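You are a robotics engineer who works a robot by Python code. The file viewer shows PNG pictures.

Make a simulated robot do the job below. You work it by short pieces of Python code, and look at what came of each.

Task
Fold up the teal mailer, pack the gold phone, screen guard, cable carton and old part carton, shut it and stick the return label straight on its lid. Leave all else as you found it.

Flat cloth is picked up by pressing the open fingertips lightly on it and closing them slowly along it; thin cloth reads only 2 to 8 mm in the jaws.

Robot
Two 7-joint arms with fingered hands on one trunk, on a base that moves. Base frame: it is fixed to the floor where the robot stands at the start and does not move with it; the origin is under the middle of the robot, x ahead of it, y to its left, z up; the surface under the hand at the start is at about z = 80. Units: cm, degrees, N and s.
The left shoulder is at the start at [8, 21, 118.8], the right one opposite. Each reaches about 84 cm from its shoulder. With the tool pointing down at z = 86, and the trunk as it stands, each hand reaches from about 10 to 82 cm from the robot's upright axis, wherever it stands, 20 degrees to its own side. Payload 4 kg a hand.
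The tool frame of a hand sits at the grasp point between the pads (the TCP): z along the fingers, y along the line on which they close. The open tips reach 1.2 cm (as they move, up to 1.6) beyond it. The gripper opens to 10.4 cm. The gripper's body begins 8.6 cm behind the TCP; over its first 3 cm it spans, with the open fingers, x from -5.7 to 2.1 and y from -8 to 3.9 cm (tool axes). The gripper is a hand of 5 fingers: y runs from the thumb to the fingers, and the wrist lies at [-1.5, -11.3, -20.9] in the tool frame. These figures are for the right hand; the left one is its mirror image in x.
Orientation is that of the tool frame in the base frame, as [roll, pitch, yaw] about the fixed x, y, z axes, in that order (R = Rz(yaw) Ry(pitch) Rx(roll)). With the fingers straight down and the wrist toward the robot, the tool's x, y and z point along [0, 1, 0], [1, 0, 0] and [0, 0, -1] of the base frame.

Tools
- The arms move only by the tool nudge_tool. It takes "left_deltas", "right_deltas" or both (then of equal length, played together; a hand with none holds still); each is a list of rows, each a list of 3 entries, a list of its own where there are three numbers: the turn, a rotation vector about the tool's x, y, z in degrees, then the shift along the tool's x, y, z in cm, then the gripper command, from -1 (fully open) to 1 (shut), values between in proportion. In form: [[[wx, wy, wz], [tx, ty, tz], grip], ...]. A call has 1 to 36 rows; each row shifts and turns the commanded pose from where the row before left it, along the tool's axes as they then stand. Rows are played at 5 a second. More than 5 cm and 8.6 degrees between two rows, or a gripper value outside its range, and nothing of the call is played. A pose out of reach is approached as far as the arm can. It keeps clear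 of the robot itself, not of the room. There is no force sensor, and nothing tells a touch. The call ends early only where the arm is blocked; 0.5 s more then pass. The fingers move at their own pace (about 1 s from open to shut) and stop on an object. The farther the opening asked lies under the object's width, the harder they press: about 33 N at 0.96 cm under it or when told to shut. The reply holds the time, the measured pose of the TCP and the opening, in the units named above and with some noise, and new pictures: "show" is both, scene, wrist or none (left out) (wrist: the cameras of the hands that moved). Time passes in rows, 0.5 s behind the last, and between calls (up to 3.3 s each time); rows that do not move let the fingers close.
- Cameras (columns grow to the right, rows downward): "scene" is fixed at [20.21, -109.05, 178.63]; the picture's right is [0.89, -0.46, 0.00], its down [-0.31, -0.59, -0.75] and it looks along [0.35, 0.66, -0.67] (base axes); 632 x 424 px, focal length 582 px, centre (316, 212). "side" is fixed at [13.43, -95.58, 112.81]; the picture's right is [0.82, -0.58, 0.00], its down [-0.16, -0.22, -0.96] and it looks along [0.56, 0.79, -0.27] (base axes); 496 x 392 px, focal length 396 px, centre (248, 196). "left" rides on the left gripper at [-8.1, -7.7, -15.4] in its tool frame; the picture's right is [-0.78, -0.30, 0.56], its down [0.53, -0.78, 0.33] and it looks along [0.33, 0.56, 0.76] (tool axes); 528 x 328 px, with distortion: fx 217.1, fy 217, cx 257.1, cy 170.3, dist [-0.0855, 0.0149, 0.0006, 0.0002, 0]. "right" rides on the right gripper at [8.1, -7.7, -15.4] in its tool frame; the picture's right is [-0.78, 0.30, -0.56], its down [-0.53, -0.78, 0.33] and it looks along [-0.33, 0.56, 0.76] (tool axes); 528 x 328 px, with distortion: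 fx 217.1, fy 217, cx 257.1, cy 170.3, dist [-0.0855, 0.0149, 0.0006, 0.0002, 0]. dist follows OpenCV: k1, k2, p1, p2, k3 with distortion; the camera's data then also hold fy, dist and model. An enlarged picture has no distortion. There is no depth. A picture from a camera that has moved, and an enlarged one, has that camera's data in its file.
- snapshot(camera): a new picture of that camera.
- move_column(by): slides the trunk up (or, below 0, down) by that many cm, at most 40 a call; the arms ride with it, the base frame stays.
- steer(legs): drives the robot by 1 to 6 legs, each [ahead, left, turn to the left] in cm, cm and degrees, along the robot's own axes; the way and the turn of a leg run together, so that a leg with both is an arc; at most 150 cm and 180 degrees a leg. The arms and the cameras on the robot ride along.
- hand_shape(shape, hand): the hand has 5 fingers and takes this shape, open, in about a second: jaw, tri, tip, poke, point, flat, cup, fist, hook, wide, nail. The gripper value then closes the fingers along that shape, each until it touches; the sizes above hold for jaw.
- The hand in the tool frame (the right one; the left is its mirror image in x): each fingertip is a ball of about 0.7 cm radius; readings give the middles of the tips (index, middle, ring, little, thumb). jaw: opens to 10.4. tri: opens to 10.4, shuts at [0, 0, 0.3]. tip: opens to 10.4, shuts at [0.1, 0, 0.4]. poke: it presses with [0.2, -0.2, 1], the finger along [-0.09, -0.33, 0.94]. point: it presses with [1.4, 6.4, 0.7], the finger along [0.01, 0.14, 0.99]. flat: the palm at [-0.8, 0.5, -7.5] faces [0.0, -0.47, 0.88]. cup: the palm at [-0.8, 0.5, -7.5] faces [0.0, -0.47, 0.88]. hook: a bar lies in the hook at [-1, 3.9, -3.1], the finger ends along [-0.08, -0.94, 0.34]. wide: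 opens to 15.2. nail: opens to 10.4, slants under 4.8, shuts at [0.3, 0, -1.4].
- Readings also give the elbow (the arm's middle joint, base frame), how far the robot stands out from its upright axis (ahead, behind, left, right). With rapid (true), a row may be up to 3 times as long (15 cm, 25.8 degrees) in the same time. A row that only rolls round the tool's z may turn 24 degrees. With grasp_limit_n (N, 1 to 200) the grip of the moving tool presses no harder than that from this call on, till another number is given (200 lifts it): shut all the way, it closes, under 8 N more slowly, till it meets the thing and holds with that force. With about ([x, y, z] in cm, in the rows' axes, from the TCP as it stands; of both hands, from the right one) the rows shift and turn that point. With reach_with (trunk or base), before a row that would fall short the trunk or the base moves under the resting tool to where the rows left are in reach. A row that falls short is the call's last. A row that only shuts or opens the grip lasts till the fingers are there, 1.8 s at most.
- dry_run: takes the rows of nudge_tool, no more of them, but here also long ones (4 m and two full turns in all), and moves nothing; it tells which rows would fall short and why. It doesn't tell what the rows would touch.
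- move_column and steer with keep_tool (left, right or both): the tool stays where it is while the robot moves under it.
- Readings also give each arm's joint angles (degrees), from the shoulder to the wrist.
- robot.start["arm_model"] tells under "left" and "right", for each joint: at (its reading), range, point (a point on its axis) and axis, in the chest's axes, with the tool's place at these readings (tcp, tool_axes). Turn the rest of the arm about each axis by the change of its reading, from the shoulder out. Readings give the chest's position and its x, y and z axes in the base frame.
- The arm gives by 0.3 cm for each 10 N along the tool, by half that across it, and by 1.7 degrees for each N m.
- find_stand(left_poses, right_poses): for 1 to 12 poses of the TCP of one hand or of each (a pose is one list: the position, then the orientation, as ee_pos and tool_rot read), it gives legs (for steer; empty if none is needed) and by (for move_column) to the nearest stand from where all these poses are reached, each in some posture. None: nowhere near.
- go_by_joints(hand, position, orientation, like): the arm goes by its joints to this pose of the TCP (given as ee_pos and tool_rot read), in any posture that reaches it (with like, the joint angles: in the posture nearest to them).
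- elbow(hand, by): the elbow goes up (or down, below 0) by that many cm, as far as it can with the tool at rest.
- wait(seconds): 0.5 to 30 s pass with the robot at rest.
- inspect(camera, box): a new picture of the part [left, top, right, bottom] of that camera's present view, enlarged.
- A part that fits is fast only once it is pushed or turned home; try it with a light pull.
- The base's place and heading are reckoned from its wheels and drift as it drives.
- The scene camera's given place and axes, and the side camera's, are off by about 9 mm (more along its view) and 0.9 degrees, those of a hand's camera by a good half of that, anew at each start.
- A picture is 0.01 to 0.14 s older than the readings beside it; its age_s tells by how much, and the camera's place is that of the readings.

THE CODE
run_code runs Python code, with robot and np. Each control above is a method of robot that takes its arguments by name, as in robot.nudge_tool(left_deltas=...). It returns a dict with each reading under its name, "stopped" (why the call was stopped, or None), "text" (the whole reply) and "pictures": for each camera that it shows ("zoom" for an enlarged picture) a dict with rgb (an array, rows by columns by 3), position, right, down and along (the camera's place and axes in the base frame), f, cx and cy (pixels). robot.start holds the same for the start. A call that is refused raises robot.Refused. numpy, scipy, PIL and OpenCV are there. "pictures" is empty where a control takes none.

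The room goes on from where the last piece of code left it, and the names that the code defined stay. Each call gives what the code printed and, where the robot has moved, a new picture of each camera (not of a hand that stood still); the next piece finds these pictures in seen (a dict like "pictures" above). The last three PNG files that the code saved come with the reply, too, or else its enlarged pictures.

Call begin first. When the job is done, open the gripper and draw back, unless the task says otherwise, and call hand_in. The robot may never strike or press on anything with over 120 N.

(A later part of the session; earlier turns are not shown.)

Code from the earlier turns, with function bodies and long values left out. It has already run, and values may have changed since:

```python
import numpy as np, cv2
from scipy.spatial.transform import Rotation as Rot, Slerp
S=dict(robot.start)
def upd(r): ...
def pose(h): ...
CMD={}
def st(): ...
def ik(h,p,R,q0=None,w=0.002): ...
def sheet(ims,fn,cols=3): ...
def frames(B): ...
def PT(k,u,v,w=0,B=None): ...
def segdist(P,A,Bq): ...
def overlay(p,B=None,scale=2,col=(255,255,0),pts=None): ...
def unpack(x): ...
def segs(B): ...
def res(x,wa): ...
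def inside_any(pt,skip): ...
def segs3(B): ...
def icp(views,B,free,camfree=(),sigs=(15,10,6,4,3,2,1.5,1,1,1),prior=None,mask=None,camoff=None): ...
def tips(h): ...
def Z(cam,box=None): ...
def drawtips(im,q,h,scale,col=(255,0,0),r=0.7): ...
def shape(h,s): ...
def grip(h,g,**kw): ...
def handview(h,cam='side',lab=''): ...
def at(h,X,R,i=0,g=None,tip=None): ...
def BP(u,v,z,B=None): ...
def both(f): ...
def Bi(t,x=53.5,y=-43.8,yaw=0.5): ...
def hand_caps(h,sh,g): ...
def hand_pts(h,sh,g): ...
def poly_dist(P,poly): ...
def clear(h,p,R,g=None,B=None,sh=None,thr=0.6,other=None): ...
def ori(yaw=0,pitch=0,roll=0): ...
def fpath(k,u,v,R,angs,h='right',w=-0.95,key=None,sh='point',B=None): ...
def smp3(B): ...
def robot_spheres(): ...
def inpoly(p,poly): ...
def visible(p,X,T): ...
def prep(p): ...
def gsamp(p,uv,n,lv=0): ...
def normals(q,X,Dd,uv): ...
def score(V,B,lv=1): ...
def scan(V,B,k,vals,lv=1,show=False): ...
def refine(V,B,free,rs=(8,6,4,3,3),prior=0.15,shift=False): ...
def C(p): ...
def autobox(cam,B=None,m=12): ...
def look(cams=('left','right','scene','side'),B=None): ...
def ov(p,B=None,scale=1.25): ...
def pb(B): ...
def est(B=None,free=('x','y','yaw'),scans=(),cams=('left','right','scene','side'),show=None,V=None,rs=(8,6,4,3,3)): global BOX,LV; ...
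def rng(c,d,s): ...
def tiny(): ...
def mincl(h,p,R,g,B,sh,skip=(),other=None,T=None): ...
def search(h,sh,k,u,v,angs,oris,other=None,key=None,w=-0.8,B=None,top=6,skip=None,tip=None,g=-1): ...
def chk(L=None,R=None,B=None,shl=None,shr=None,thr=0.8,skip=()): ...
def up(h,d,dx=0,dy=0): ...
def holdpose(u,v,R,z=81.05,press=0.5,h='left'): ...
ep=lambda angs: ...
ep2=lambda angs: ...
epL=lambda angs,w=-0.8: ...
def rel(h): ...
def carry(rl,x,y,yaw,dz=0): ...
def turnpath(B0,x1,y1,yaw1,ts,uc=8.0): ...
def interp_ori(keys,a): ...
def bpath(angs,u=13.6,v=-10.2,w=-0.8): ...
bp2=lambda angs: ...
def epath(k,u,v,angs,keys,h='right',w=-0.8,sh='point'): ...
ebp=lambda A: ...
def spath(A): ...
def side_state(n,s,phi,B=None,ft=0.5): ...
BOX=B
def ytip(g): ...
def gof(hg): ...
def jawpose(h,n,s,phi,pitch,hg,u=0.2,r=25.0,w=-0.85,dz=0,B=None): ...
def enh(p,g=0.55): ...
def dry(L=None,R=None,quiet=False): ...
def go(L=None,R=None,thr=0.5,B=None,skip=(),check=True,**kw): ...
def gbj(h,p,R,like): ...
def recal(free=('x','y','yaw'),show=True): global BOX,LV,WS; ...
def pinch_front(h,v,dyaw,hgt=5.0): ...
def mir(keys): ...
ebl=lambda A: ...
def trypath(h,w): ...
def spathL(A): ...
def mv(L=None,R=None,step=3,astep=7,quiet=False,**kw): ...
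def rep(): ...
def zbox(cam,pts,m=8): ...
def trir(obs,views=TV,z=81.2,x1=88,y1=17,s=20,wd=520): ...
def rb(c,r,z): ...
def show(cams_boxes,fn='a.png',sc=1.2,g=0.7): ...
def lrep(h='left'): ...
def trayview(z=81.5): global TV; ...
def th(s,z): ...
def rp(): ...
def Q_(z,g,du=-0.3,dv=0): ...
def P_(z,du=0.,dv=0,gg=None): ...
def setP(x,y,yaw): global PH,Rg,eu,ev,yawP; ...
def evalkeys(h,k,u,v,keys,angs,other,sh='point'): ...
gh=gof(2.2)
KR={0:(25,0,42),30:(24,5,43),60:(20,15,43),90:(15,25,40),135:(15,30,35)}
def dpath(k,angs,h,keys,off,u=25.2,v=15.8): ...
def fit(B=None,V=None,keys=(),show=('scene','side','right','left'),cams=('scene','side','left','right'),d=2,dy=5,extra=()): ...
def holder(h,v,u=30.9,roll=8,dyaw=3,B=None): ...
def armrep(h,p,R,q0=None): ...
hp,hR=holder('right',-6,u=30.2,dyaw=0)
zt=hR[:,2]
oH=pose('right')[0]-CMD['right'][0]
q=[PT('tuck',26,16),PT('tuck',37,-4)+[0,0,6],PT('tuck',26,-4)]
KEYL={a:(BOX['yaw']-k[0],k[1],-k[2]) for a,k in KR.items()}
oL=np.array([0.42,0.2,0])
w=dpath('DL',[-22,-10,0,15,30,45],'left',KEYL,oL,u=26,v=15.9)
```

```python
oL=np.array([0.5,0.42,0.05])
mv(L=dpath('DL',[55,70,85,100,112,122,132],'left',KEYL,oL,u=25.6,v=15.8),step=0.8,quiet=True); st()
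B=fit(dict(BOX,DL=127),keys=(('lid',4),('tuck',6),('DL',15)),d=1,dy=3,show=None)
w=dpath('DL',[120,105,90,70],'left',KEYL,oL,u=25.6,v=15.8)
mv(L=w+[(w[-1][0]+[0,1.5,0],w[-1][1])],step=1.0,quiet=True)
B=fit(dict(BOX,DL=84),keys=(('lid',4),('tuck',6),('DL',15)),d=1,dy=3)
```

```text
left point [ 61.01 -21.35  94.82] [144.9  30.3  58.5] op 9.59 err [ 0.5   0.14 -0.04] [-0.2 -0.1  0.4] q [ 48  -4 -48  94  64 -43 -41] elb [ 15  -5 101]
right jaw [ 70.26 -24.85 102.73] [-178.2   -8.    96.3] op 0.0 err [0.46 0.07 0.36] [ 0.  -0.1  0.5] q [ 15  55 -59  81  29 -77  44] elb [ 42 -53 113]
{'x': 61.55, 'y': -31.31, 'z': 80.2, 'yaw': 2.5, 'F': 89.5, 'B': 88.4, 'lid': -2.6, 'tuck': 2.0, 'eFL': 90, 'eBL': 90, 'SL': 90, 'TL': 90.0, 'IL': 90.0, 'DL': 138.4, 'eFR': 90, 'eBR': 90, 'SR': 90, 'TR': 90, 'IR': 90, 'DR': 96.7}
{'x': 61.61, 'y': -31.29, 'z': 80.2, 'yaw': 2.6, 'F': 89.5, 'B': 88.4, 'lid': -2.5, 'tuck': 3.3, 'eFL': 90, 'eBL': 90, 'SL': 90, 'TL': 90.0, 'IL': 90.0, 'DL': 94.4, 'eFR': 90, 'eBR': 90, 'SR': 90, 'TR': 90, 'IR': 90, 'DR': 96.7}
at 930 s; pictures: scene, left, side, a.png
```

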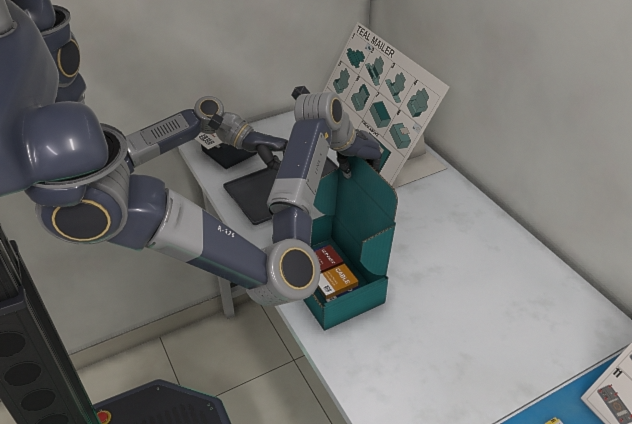

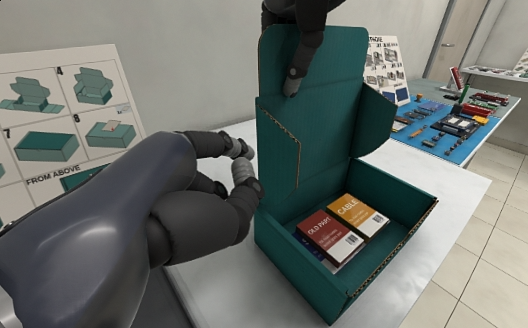

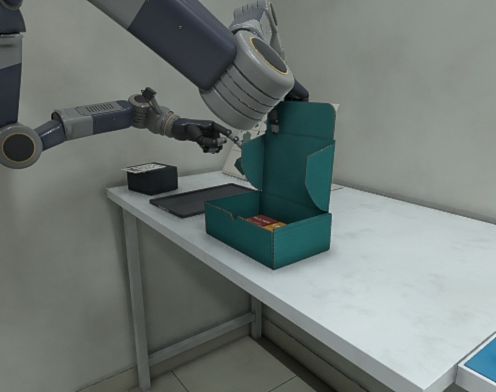

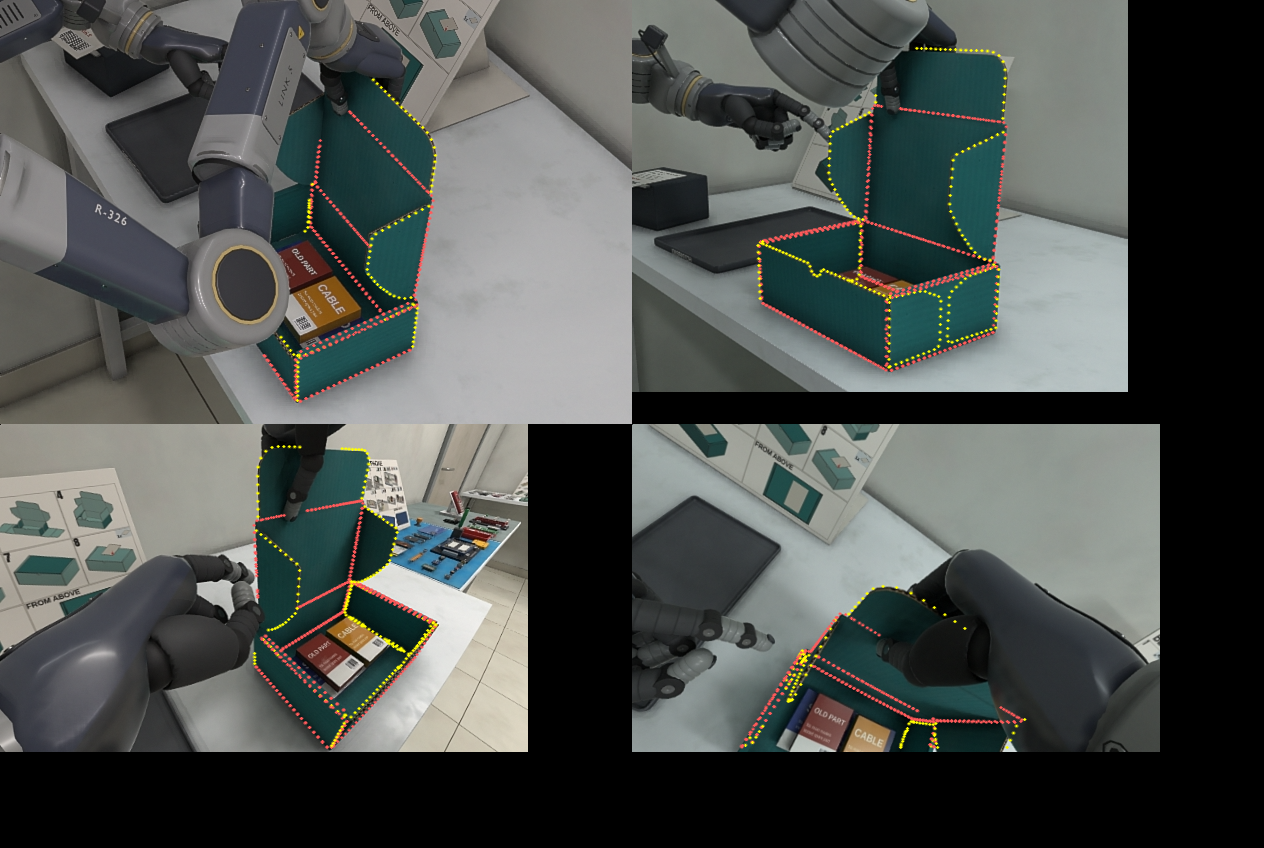

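```python
p0,R0=CMD['left']; mv(L=[(p0+[-2,9,3],R0)],step=2.5,quiet=True)
grip('right',gh,grasp_limit_n=200)
p0,R0=CMD['right']; mv(R=[(p0-9*zt,R0,gh)],step=2.5,quiet=True)
B=fit(keys=(('lid',4),('tuck',6),('DL',6),('DR',6)),d=1,dy=4)
def tuckpose(phi,lam,s=5.6,v=-0.5,frac=0.78,roll=8,dyaw=4,B=None):
    B=dict(B or BOX,tuck=phi,lid=lam); lean=B['B']+lam+phi-90
    R=ori(B['yaw']+0,lean*frac if lean>0 else lean,roll)@Rot.from_rotvec([0,0,-np.radians(dyaw)]).as_matrix()
    return PT('tuck',30+s,v,0,B)-R@np.array([0,-0.05,0.3]),R,B
q0=None
for phi,lam in ((3,-2.5),(25,-3),(50,-5),(75,-6),(100,-6)):
    p,R_,Bt=tuckpose(phi,lam); q0=ik('right',p,R_,q0)[0]
    print(phi,p.round(1),clear('right',p,R_,0.93,Bt,'jaw',thr=0.6),armrep('right',p,R_,q0))
```

```text
{'x': 60.79, 'y': -30.46, 'z': 80.2, 'yaw': -2.0, 'F': 89.5, 'B': 88.4, 'lid': -4.1, 'tuck': 2.9, 'eFL': 90, 'eBL': 90, 'SL': 90, 'TL': 90.0, 'IL': 90.0, 'DL': 94.0, 'eFR': 90, 'eBR': 90, 'SR': 90, 'TR': 90, 'IR': 90, 'DR': 99.5}
3 [ 69.7 -31.3 108.1] {'i2:tuck': -0.1, 'm1:tuck': 0.3, 'i1:tuck': 0.2, 'm2:tuck': -0.0, 'r1:tuck': 0.5, 't2:tuck': 0.1, 'l2:tuck': 0.2, 'r2:tuck': 0.1} (array([ 23.,  57., -55.,  90.,  32., -86.,  43.]), np.float64(0.0), [[42.0, -56.0, 114.0], [46.0, -49.0, 119.0], [59.0, -36.0, 129.0]])
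25 [ 67.7 -31.2 107.7] {'i2:tuck': -0.2, 'm1:tuck': 0.4, 'i1:tuck': 0.3, 'm2:tuck': -0.0, 'r1:tuck': 0.5, 't2:tuck': 0.1, 'l2:tuck': 0.3, 'r2:tuck': 0.1} (array([ 31.,  44., -65., 106.,  11., -76.,  46.]), np.float64(0.0), [[36.0, -57.0, 109.0], [40.0, -50.0, 115.0], [51.0, -36.0, 124.0]])
50 [ 66.2 -31.2 106.5] {'i2:tuck': -0.2, 'm1:tuck': 0.5, 'i1:tuck': 0.4, 'm2:tuck': -0.1, 't2:tuck': 0.1, 'l2:tuck': 0.4, 'r2:tuck': 0.1} (array([ 47.,  26., -82., 112., -18., -56.,  49.]), np.float64(0.0), [[27.0, -56.0, 104.0], [32.0, -49.0, 109.0], [45.0, -36.0, 117.0]])
75 [ 65.1 -31.1 104.5] {'i2:tuck': -0.2, 'm1:tuck': 0.5, 'i1:tuck': 0.5, 'm2:tuck': -0.1, 't2:tuck': 0.1, 'l2:tuck': 0.4, 'r2:tuck': 0.0} (array([  64.,   32., -115.,  106.,  -61.,  -49.,   91.]), np.float64(0.0), [[26.0, -61.0, 106.0], [30.0, -52.0, 108.0], [42.0, -35.0, 108.0]])
100 [ 64.6 -31.1 102.1] {'i2:tuck': -0.2, 'm1:tuck': 0.6, 'i1:tuck': 0.6, 'm2:tuck': -0.2, 't1:tuck': 0.6, 't2:tuck': 0.1, 'l2:tuck': 0.5, 'r2:tuck': -0.0} (array([  55.,   36., -124.,   87.,  -92.,  -68.,  124.]), np.float64(0.0), [[29.0, -61.0, 108.0], [33.0, -52.0, 105.0], [42.0, -35.0, 98.0]])
at 935 s; pictures: scene, right, left, side, a.png
```

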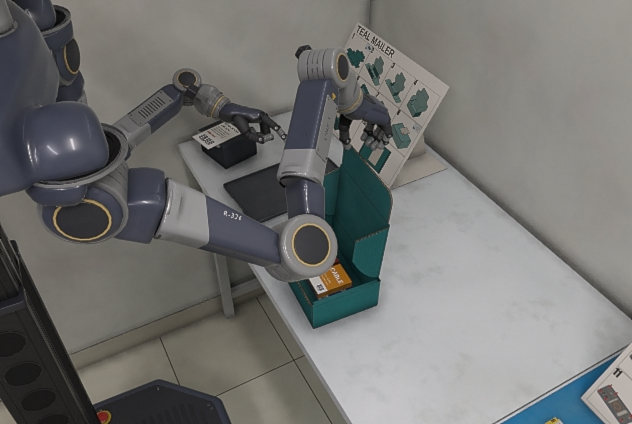

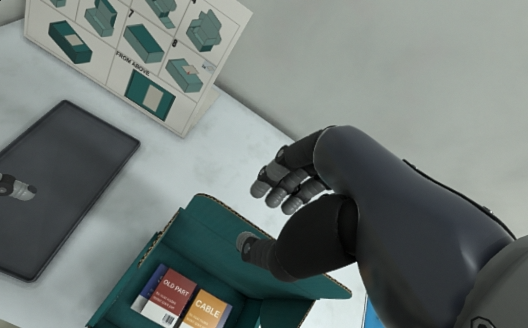

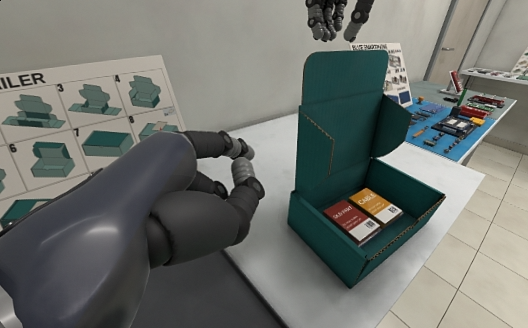

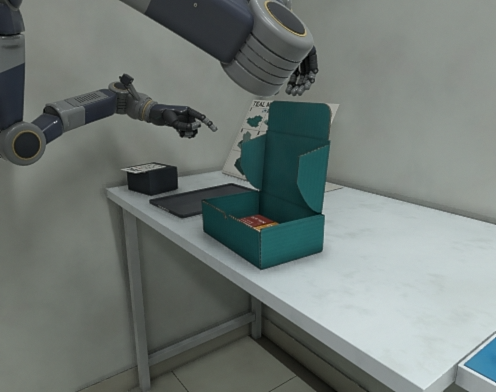

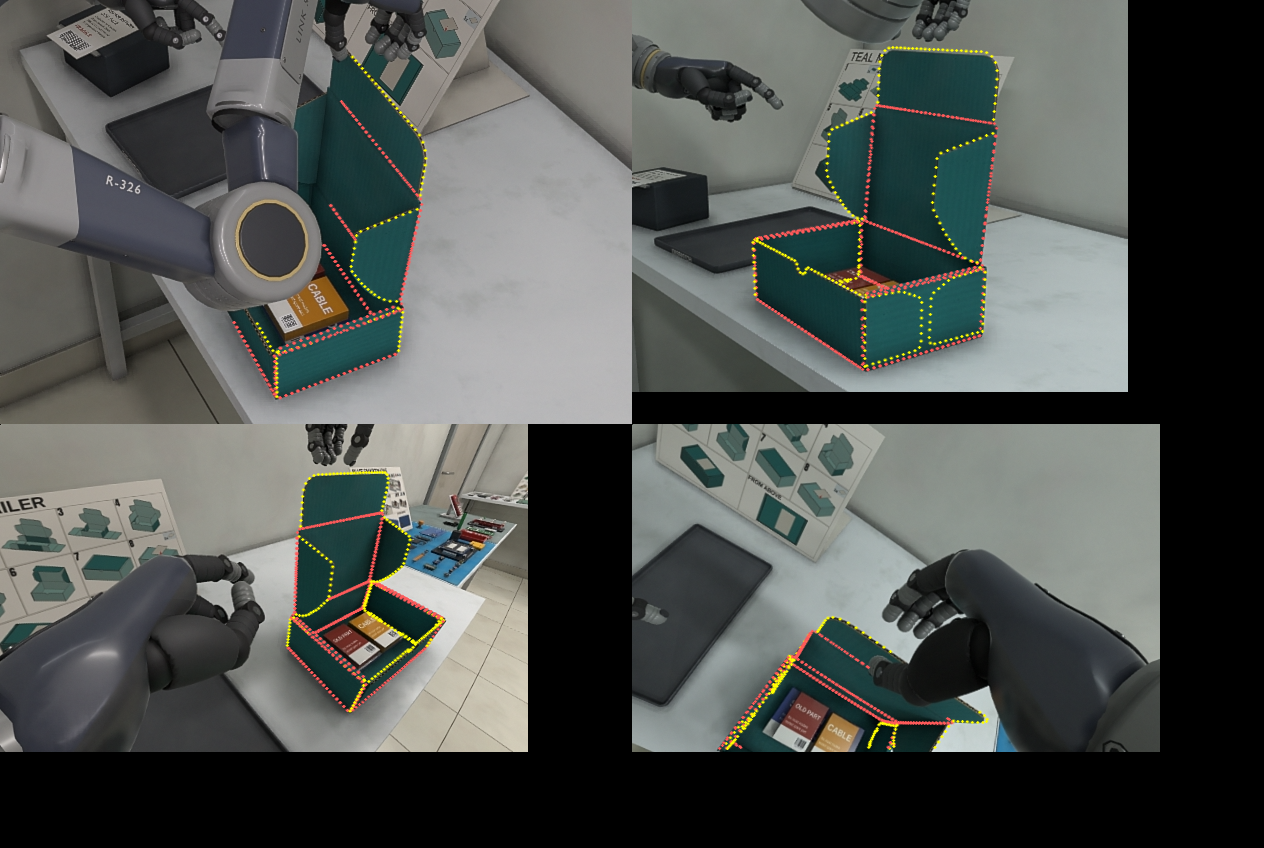

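```python
p0,R0=CMD['right']; mv(R=[(p0+[0,-3,3],R0,gh)],step=2.5,quiet=True)
shape('right','tri')
def tuckpose(phi,lam,s=5.6,v=0,frac=0.78,roll=6,B=None):
    B=dict(B or BOX,tuck=phi,lid=lam); lean=B['B']+lam+phi-90
    R=ori(B['yaw'],lean*frac if lean>0 else lean,roll)
    return PT('tuck',30+s,v,0,B)-R@np.array([0,-0.05,0.3]),R,B
oH=np.array([0.3,0.05,0.05])
p,R_,_=tuckpose(BOX['tuck'],BOX['lid'])
go(R=[(p-oH-5*R_[:,2],R_,gh),(p-oH,R_,gh)],step=1.5,quiet=True,thr=0.3); print(pose('right')[0]-p)
grip('right',1,grasp_limit_n=22); upd(robot.wait(seconds=0.5)); print(S['right_opening'],S['right_fingertips'])
seq=[(10,-3),(20,-3),(30,-4),(40,-4),(50,-5)]
w=[(tuckpose(a,l)[0]-oH,tuckpose(a,l)[1],1) for a,l in seq]
go(R=w,step=0.6,astep=3,check=False)
B0=dict(BOX)
B=fit(dict(BOX,tuck=50,lid=-5),keys=(('lid',10),('tuck',20)),d=1,dy=4)
```

```text
right clear
[ 0.03  0.05 -0.02]
0.0 [[0.85, 0.51, 0.29], [-0.74, 0.54, 0.29], [-2.47, -0.55, -6.46], [-3.69, -0.48, -7.12], [0.13, -0.74, 0.22]]
left point [58.05 -5.37 98.91] [155.7  39.5  58.5] op 0.0 err [0.28 0.07 0.16] [-0.2 -0.1  0.3] q [ 63  12 -39  92  73 -80 -30] elb [ 20   1 101]
right tri [ 66.16 -30.98 107.67] [145.1  -4.9  91.4] op 0.0 err [ 0.22 -0.24  1.22] [-0.1 -0.9  0. ] q [ 42  34 -85 112 -21 -65  62] elb [ 30 -58 106]
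{'x': 60.89, 'y': -30.47, 'z': 80.2, 'yaw': -1.8, 'F': 89.5, 'B': 88.4, 'lid': 5.5, 'tuck': 47.0, 'eFL': 90, 'eBL': 90, 'SL': 90, 'TL': 90.0, 'IL': 90.0, 'DL': 94.0, 'eFR': 90, 'eBR': 90, 'SR': 90, 'TR': 90, 'IR': 90, 'DR': 99.5}
at 945 s; pictures: scene, right, side, a.png
```

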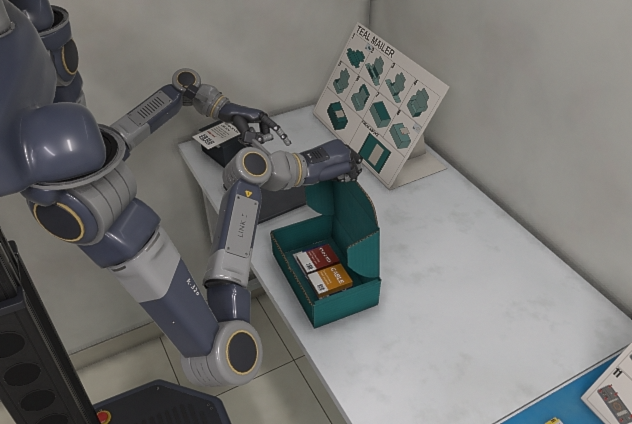

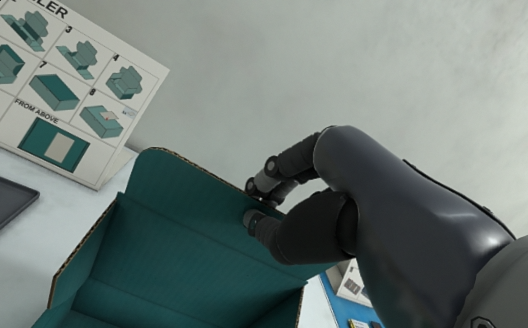

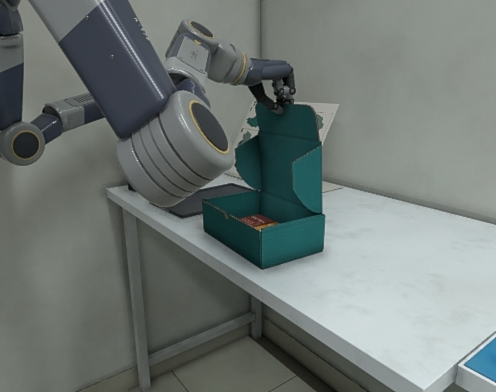

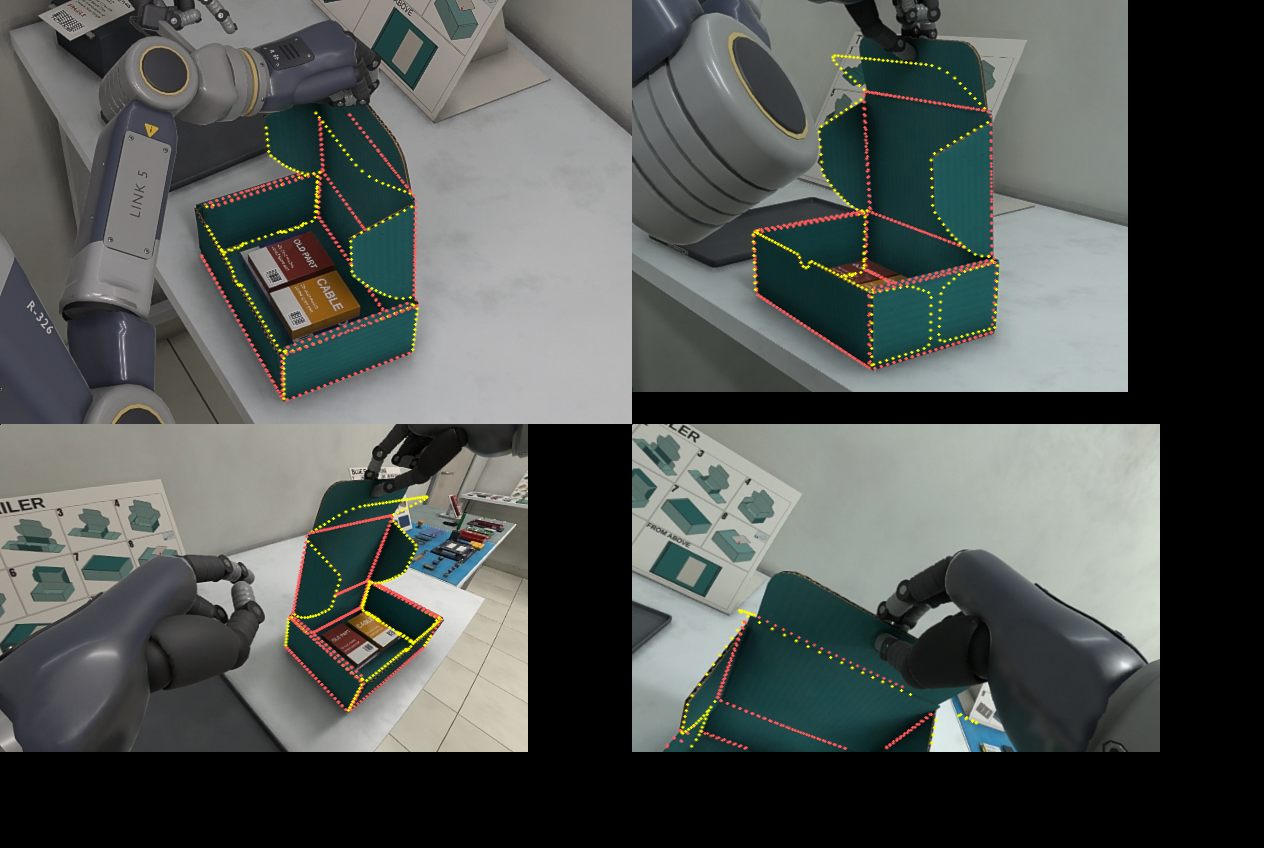

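```python
V0=LV
p0,R0=CMD['right']; mv(R=[(p0+[0,0,1.1],R0,1)],step=0.4,quiet=True); st(); print(S['right_fingertips'])
print('loaded:'); B=fit(dict(BOX,tuck=10,lid=5),V=V0,keys=(('lid',6),('tuck',15)),d=1,dy=2,show=None)
print('unloaded:'); B=fit(dict(BOX),keys=(('lid',6),('tuck',15)),d=1,dy=2)
```

```text
left point [58.26 -5.24 98.79] [155.8  39.5  58.6] op 0.0 err [0.49 0.2  0.04] [-0.1 -0.1  0.3] q [ 63  12 -39  93  73 -80 -30] elb [ 20   1 101]
right tri [ 66.26 -30.62 107.58] [146.1  -4.7  91.2] op 0.0 err [0.32 0.12 0.03] [-0.3  0.1 -0.1] q [ 41  35 -84 112 -20 -67  61] elb [ 31 -58 107]
[[1.34, 0.64, 0.43], [-0.63, 0.58, 0.37], [-2.49, -0.36, -6.48], [-3.69, -0.48, -7.12], [0.26, -0.61, 0.13]]
loaded:
{'x': 60.89, 'y': -30.51, 'z': 80.2, 'yaw': -1.9, 'F': 89.5, 'B': 88.4, 'lid': 5.5, 'tuck': 12.6, 'eFL': 90, 'eBL': 90, 'SL': 90, 'TL': 90.0, 'IL': 90.0, 'DL': 94.0, 'eFR': 90, 'eBR': 90, 'SR': 90, 'TR': 90, 'IR': 90, 'DR': 99.5}
unloaded:
{'x': 61.05, 'y': -30.39, 'z': 80.2, 'yaw': -1.1, 'F': 89.5, 'B': 88.4, 'lid': 5.8, 'tuck': 9.7, 'eFL': 90, 'eBL': 90, 'SL': 90, 'TL': 90.0, 'IL': 90.0, 'DL': 94.0, 'eFR': 90, 'eBR': 90, 'SR': 90, 'TR': 90, 'IR': 90, 'DR': 99.5}
at 946 s; pictures: scene, side, a.png
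```

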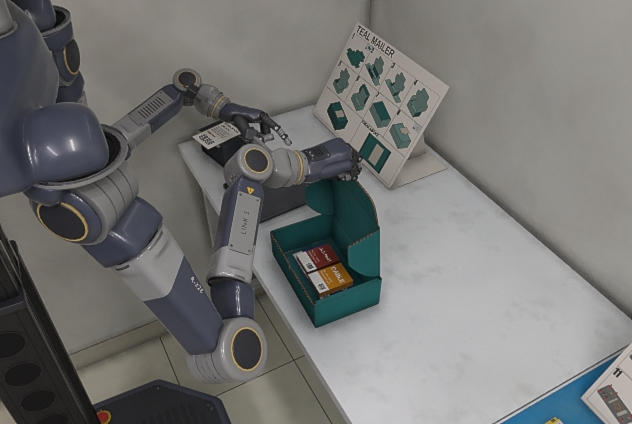

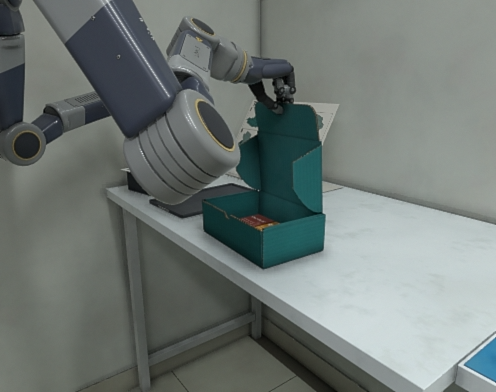

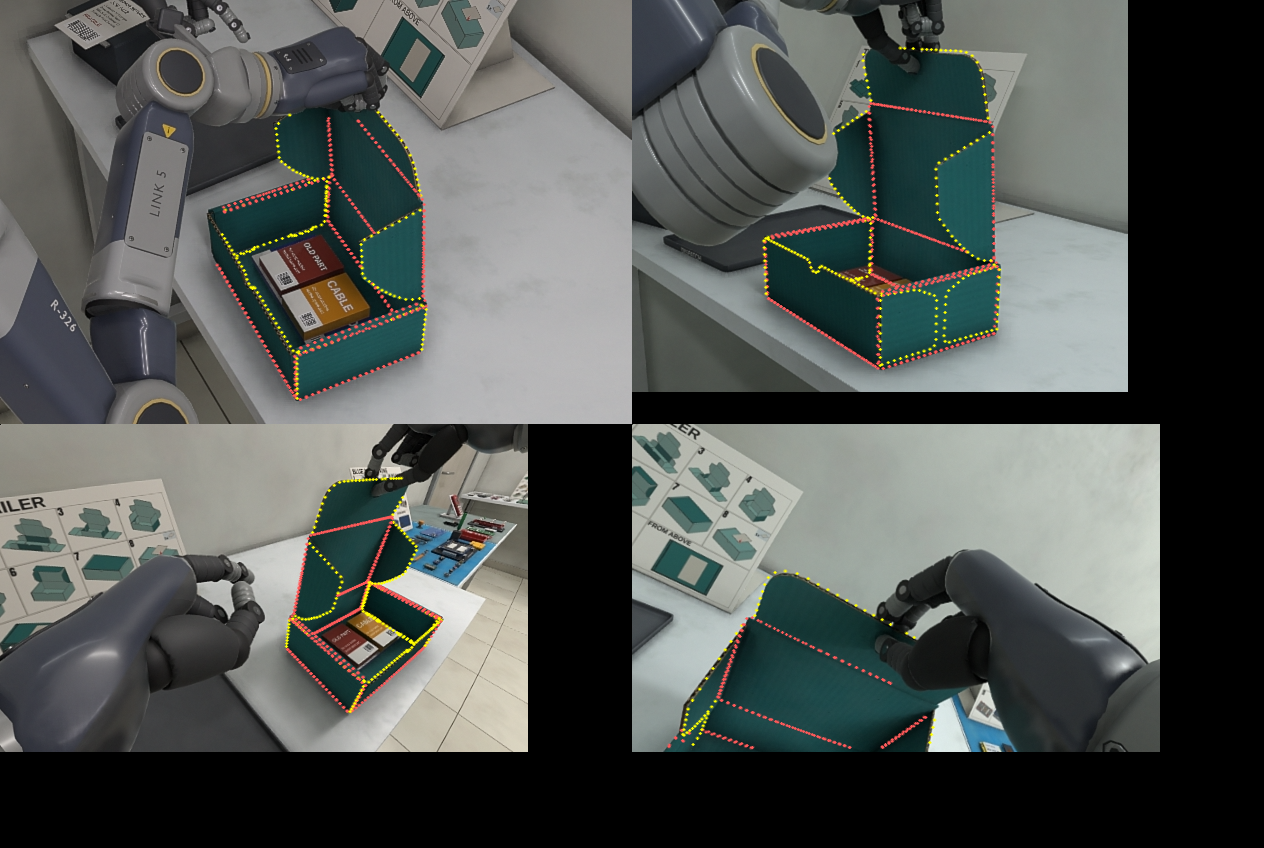

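```python
def sidehold(u=-3,depth=2.6,pitch=8,roll=30,B=None):
    B=B or BOX; R=ori(B['yaw']-90,pitch,roll)
    return BP(u,11.38,87.85-depth,B)-R@np.array([0,0,0.3]),R
for pitch,roll in ((0,20),(8,30),(8,45),(15,35)):
    sp,sR=sidehold(pitch=pitch,roll=roll)
    print(pitch,roll,armrep('left',sp,sR),clear('left',sp,sR,0.35,sh='jaw',thr=0.7))
    for phi,lam in ((50,-3),(100,-3)):
        p,R_,Bt=tuckpose(phi,lam); print('    ',phi,{k:v for k,v in clear('right',p,R_,0.93,Bt,'tri',thr=0.6,other=(sp,sR,0.8,'jaw')).items() if 'tuck' not in k})
tiny()
```

```text
0 20 (array([ 42.,  20., -67.,  85.,  48., -64., -81.]), np.float64(0.0), [[26.0, 5.0, 102.0], [34.0, 1.0, 105.0], [53.0, -8.0, 106.0]]) {}
     50 {}
     100 {}
8 30 (array([  50.,    6.,  -59.,   87.,   51.,  -61., -104.]), np.float64(0.0), [[20.0, -0.0, 101.0], [29.0, -2.0, 103.0], [49.0, -5.0, 103.0]]) {}
     50 {}
     100 {}
8 45 (array([  44.,   -8.,  -43.,   90.,   54.,  -54., -130.]), np.float64(0.0), [[15.0, -6.0, 101.0], [24.0, -6.0, 102.0], [45.0, -5.0, 100.0]]) {'i0:F': 0.2}
     50 {}
     100 {}
15 35 (array([  51.,   -0.,  -51.,   86.,   60.,  -61., -118.]), np.float64(0.0), [[18.0, -3.0, 101.0], [27.0, -3.0, 102.0], [48.0, -3.0, 100.0]]) {'r2:TL': 0.6, 'm1:IL': 0.6, 'r2:IL': 0.5}
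     50 {}
     100 {}
at 946 s; pictures: a.png
```

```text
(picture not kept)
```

```python
shape('left','jaw')
sp,sR=sidehold(u=-3.3,pitch=4,roll=22); gs=gof(2.1); oS=np.array([0.35,0.15,0.05])
go(L=[(sp+[-2,13,13],sR,gs),(sp-6*sR[:,2]-oS,sR,gs)],step=3,quiet=True); rp()
oS=pose('left')[0]-CMD['left'][0]
go(L=[(sp-oS,sR,gs)],step=1.2,quiet=True); rp()
grip('left',1,grasp_limit_n=28); upd(robot.wait(seconds=0.5)); rp()
mv(L=[(sp-oS-[0,0,0.35],sR,1)],step=0.2,quiet=True); rp()
B=fit(keys=(('lid',6),('tuck',15)),d=1,dy=3)
```

```text
left clear
[ 0.46 -0.02 -0.07] [[55.31, -20.82, 90.47], [56.92, -20.95, 91.15], [55.99, -16.67, 90.59]] [[-0.63, 1.98, 0.42], [1.11, 2.13, 0.4], [0.09, -2.16, 0.27]] op 2.79
left clear
[ 0.44  0.25 -0.1 ] [[57.41, -20.81, 85.0], [59.01, -20.94, 85.68], [58.03, -16.64, 85.01]] [[-0.63, 1.98, 0.42], [1.11, 2.13, 0.4], [-0.01, -2.19, 0.35]] op 2.79
[ 0.39  0.27 -0.07] [[57.32, -20.11, 85.01], [58.89, -20.27, 85.7], [57.93, -18.13, 85.19]] [[-0.67, 1.3, 0.38], [1.04, 1.48, 0.34], [-0.01, -0.67, 0.3]] op 0.66
[0.42 0.22 0.23] [[57.35, -20.16, 84.96], [59.05, -20.17, 85.64], [57.97, -18.18, 85.14]] [[-0.67, 1.3, 0.38], [1.16, 1.33, 0.39], [-0.01, -0.67, 0.3]] op 0.58
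{'x': 61.08, 'y': -30.68, 'z': 80.2, 'yaw': -2.4, 'F': 89.5, 'B': 88.4, 'lid': 7.1, 'tuck': 9.5, 'eFL': 90, 'eBL': 90, 'SL': 90, 'TL': 90.0, 'IL': 90.0, 'DL': 94.0, 'eFR': 90, 'eBR': 90, 'SR': 90, 'TR': 90, 'IR': 90, 'DR': 99.5}
at 956 s; pictures: scene, left, side, a.png
```

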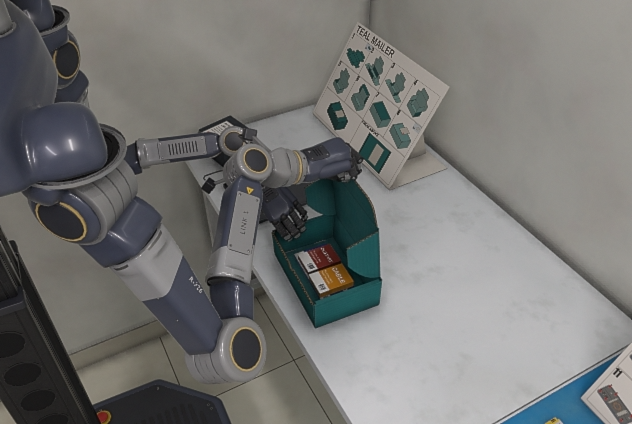

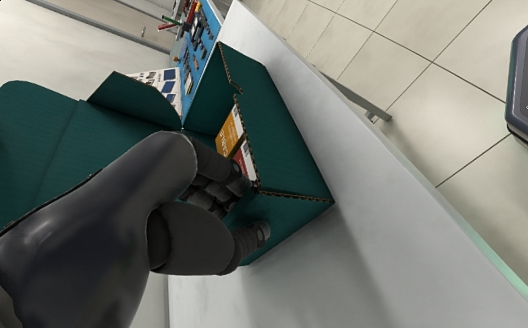

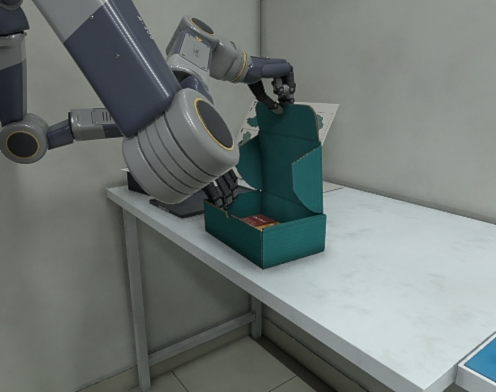

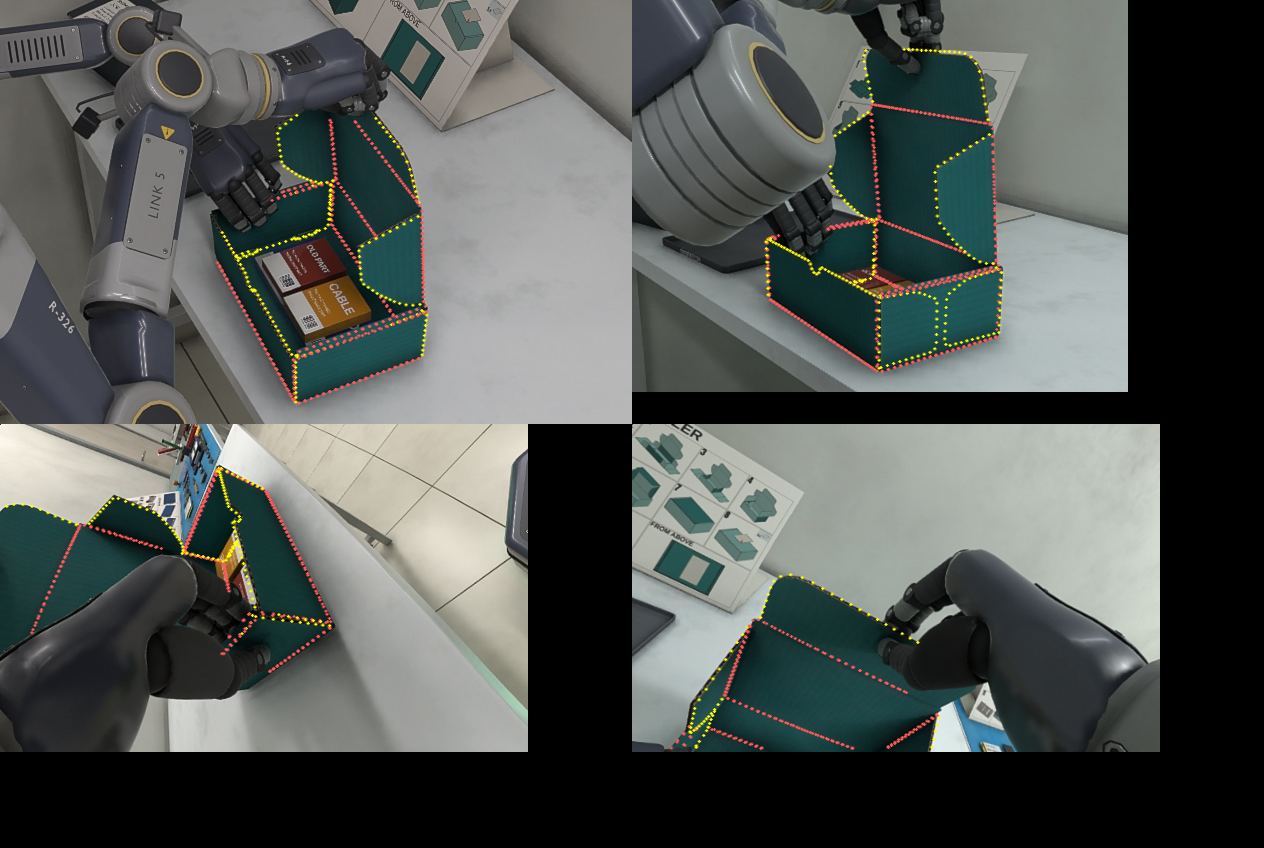

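```python
def tucks():
    p,R=pose('right'); X=p+R@np.array([0,0,0.3]); return (np.linalg.inv(frames(BOX)['tuck'])@np.r_[X,1])[:3]
print('pinch in tuck frame',tucks().round(2)); s0=tucks()[0]-30; v0=tucks()[1]
oH=np.array([0.3,0.1,0.03])
def tp2(phi,lam,pitch):
    Bt=dict(BOX,tuck=phi,lid=lam); R=ori(BOX['yaw'],pitch,6)
    return (PT('tuck',30+s0,v0,0,Bt)-R@np.array([0,-0.05,0.3])-oH,R,1)
for phi,lam,pt in ((18,9,40),(28,9,46),(38,8,50),(48,6,54),(56,4,57),(64,2,60)):
    mv(R=[tp2(phi,lam,pt)],step=0.5,astep=3,quiet=True)
    e=pose('right')[0]-CMD['right'][0]-oH; print(phi,e.round(2),S['right_opening'],(pose('left')[0]-CMD['left'][0]).round(2))
    if np.linalg.norm(e)>1.7: break
V0=look(); 
B=fit(dict(BOX,tuck=45,lid=6),V=V0,keys=(('lid',10),('tuck',35)),d=1,dy=3)
```

```text
pinch in tuck frame [35.47  0.24 -0.36]
18 [0.1  0.05 0.06] 0.14 [0.37 0.02 0.38]
28 [-0.24  0.02  0.36] 0.15 [0.38 0.21 0.31]
38 [-0.19  0.    0.57] 0.16 [0.55 0.09 0.4 ]
48 [-0.25 -0.04  0.78] 0.19 [0.6  0.09 0.41]
56 [-0.2   0.05  0.41] 0.21 [0.56 0.06 0.4 ]
64 [-0.14  0.01  0.43] 0.18 [0.55 0.07 0.43]
{'x': 61.19, 'y': -30.59, 'z': 80.2, 'yaw': -2.7, 'F': 89.5, 'B': 88.4, 'lid': 5.2, 'tuck': 55.9, 'eFL': 90, 'eBL': 90, 'SL': 90, 'TL': 90.0, 'IL': 90.0, 'DL': 94.0, 'eFR': 90, 'eBR': 90, 'SR': 90, 'TR': 90, 'IR': 90, 'DR': 99.5}
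at 962 s; pictures: scene, right, side, a.png
```

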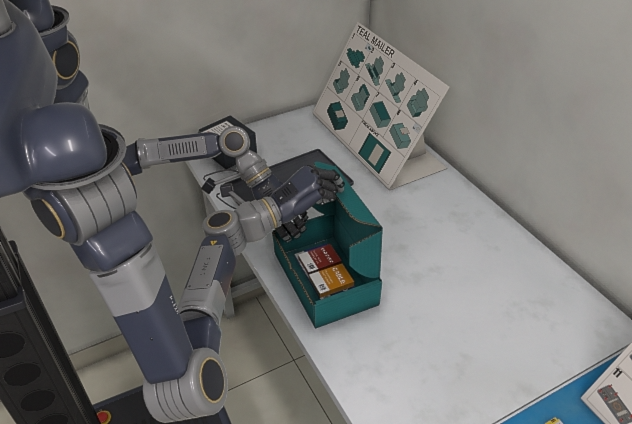

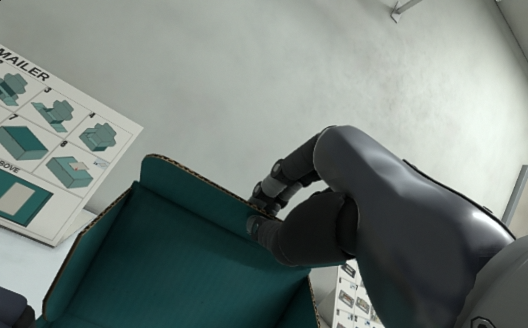

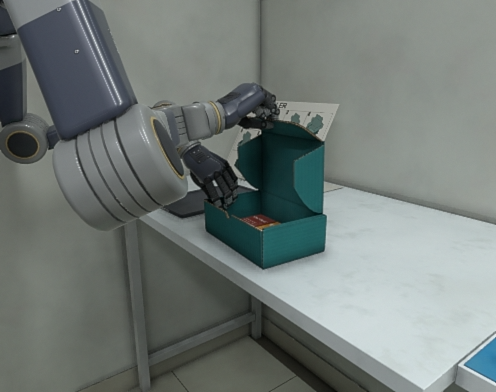

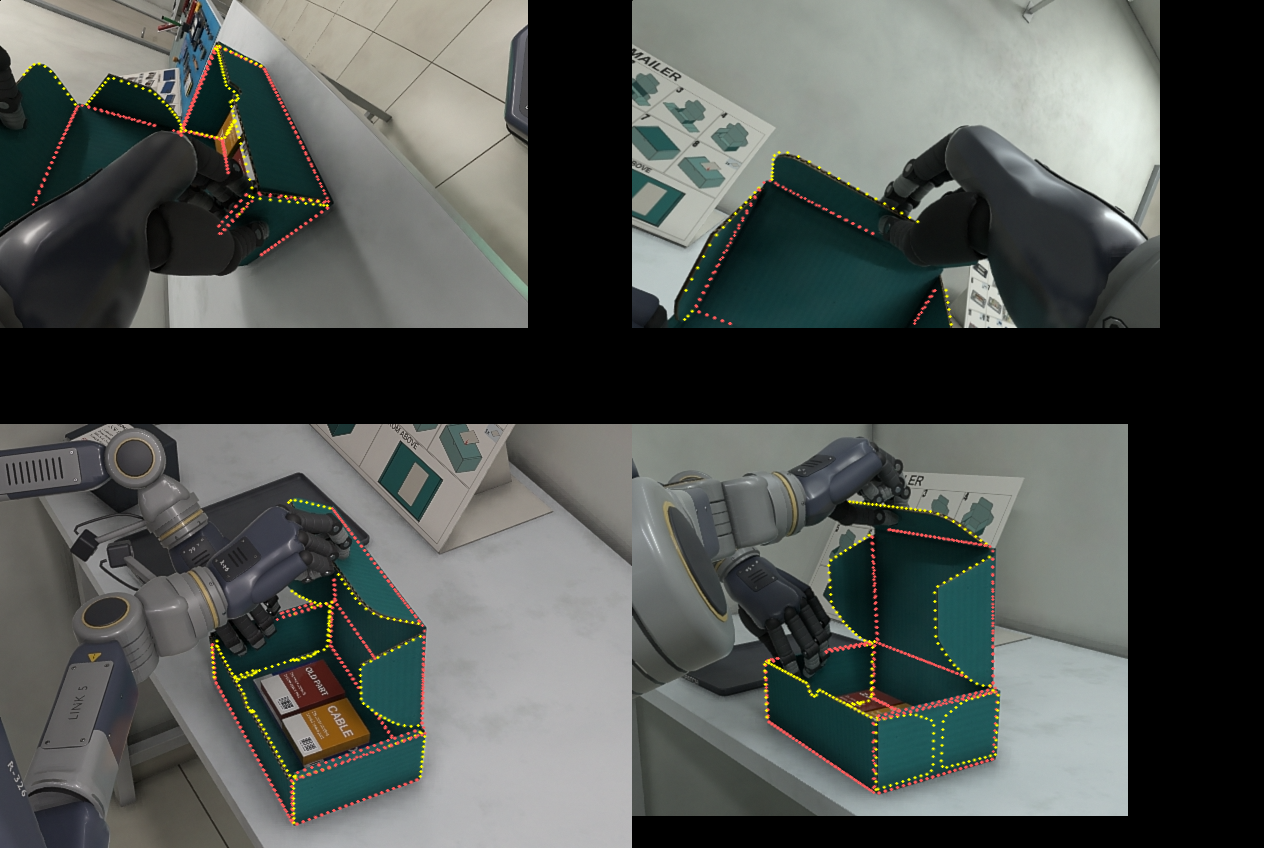

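```python
print('pinch in tuck frame',tucks().round(2))
w=[tp2(a,l,p) for a,l,p in ((72,0,63),(80,-1,66),(88,-2,69),(97,-3,72))]
chk(R=w,B=dict(BOX,tuck=80,lid=0),thr=1.0); print(trypath('right',w))
for x in w:
    mv(R=[x],step=0.5,astep=3,quiet=True)
    e=pose('right')[0]-CMD['right'][0]-oH; print(e.round(2),S['right_opening'],(pose('left')[0]-CMD['left'][0]).round(2))
    if np.linalg.norm(e)>1.2: break
st()
B=fit(dict(BOX,tuck=90,lid=0),keys=(('lid',8),('tuck',20)),d=1,dy=3)
```

```text
pinch in tuck frame [35.19  0.17 -0.27]
right {'t2:tuck': (-0.7, '0/4'), 'm2:tuck': (-0.3, '1/4'), 'i2:tuck': (-0.8, '2/4'), 'm1:tuck': (-0.9, '3/4')}
every row is in reach
[-0.23  0.05  0.37] 0.04 [0.61 0.08 0.36]
[-0.23 -0.08  0.27] 0.07 [0.6  0.09 0.37]
[-0.11 -0.    0.2 ] 0.11 [0.61 0.08 0.37]
[-0.25 -0.21  0.28] 0.11 [0.61 0.08 0.37]
left jaw [ 58.04 -18.97  85.61] [175.6 -22.5   0.5] op 0.52 err [0.61 0.08 0.37] [-0.1 -0.6 -0. ] q [ 45  15 -63  86  50 -63 -90] elb [ 22   2 102]
right tri [ 64.16 -30.75 102.45] [107.4  -1.7  93.4] op 0.11 err [ 0.05 -0.11  0.31] [-0.1 -0.5  0.3] q [  59   28 -121   87  -98  -65  123] elb [ 25 -59 105]
{'x': 61.21, 'y': -30.68, 'z': 80.2, 'yaw': -2.6, 'F': 89.5, 'B': 88.4, 'lid': -2.7, 'tuck': 94.4, 'eFL': 90, 'eBL': 90, 'SL': 90, 'TL': 90.0, 'IL': 90.0, 'DL': 94.0, 'eFR': 90, 'eBR': 90, 'SR': 90, 'TR': 90, 'IR': 90, 'DR': 99.5}
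at 965 s; pictures: scene, right, side, a.png
```

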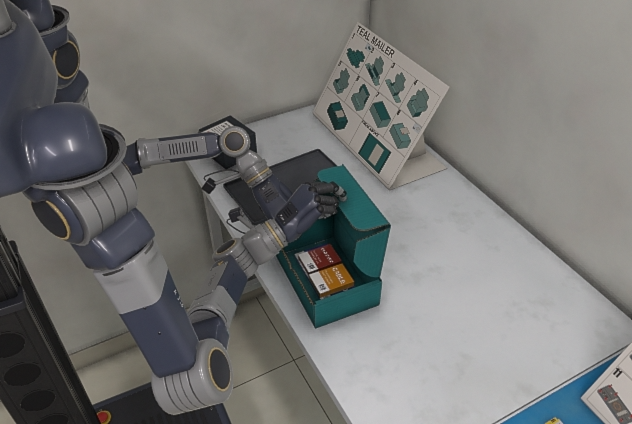

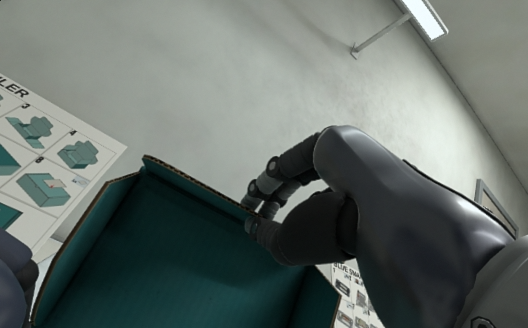

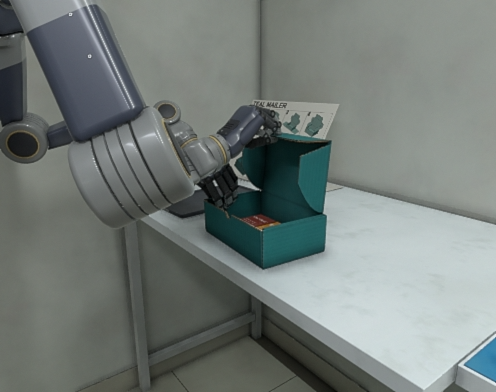

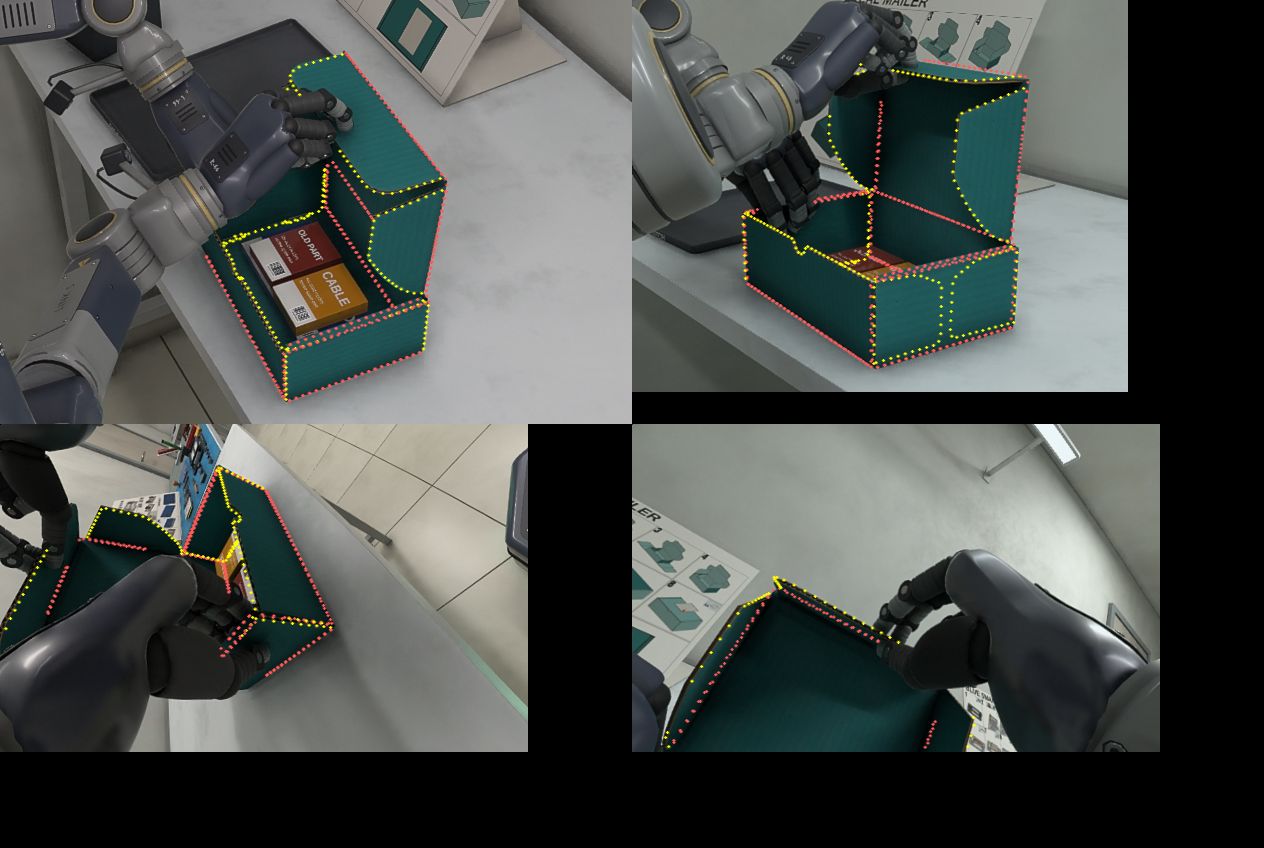

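```python
s0=tucks()[0]-30; print(s0)
mv(R=[tp2(a,l,p) for a,l,p in ((85,-3,66),(75,-3,58),(66,-3,50),(58,-3,42))],step=0.6,astep=3,quiet=True)
print((pose('right')[0]-CMD['right'][0]-oH).round(2))
grip('right',gof(2.4),grasp_limit_n=200)
p0,R0=CMD['right']; mv(R=[(p0-5*R0[:,2],R0,gof(2.4)),(p0-5*R0[:,2]+[0,-12,2],ori(15,25,15),gof(2.4))],step=2,quiet=True); st()
B=fit(dict(BOX,tuck=57,lid=-2),keys=(('lid',6),('tuck',15),('DL',5),('DR',5)),d=1,dy=3,extra=('F','B'))
```

```text
5.647178867981609
[ 0.04 -0.02  0.19]
left jaw [ 57.95 -18.83  85.48] [175.7 -22.1   0.4] op 0.52 err [0.52 0.22 0.24] [ 0.  -0.2 -0.1] q [ 45  15 -63  86  50 -64 -89] elb [ 22   2 101]
right tri [ 62.18 -43.04 111.54] [154.4 -13.2 111.6] op 3.4 err [0.37 0.09 0.03] [-0.4  0.   0.2] q [ 81  73 -95 116  59 -30  30] elb [ 22 -74 122]
{'x': 61.13, 'y': -30.65, 'z': 80.2, 'yaw': -2.2, 'F': 87.7, 'B': 89.6, 'lid': -2.6, 'tuck': 58.0, 'eFL': 90, 'eBL': 90, 'SL': 90, 'TL': 90.0, 'IL': 90.0, 'DL': 94.9, 'eFR': 90, 'eBR': 90, 'SR': 90, 'TR': 90, 'IR': 90, 'DR': 97.9}
at 974 s; pictures: scene, right, side, a.png
```

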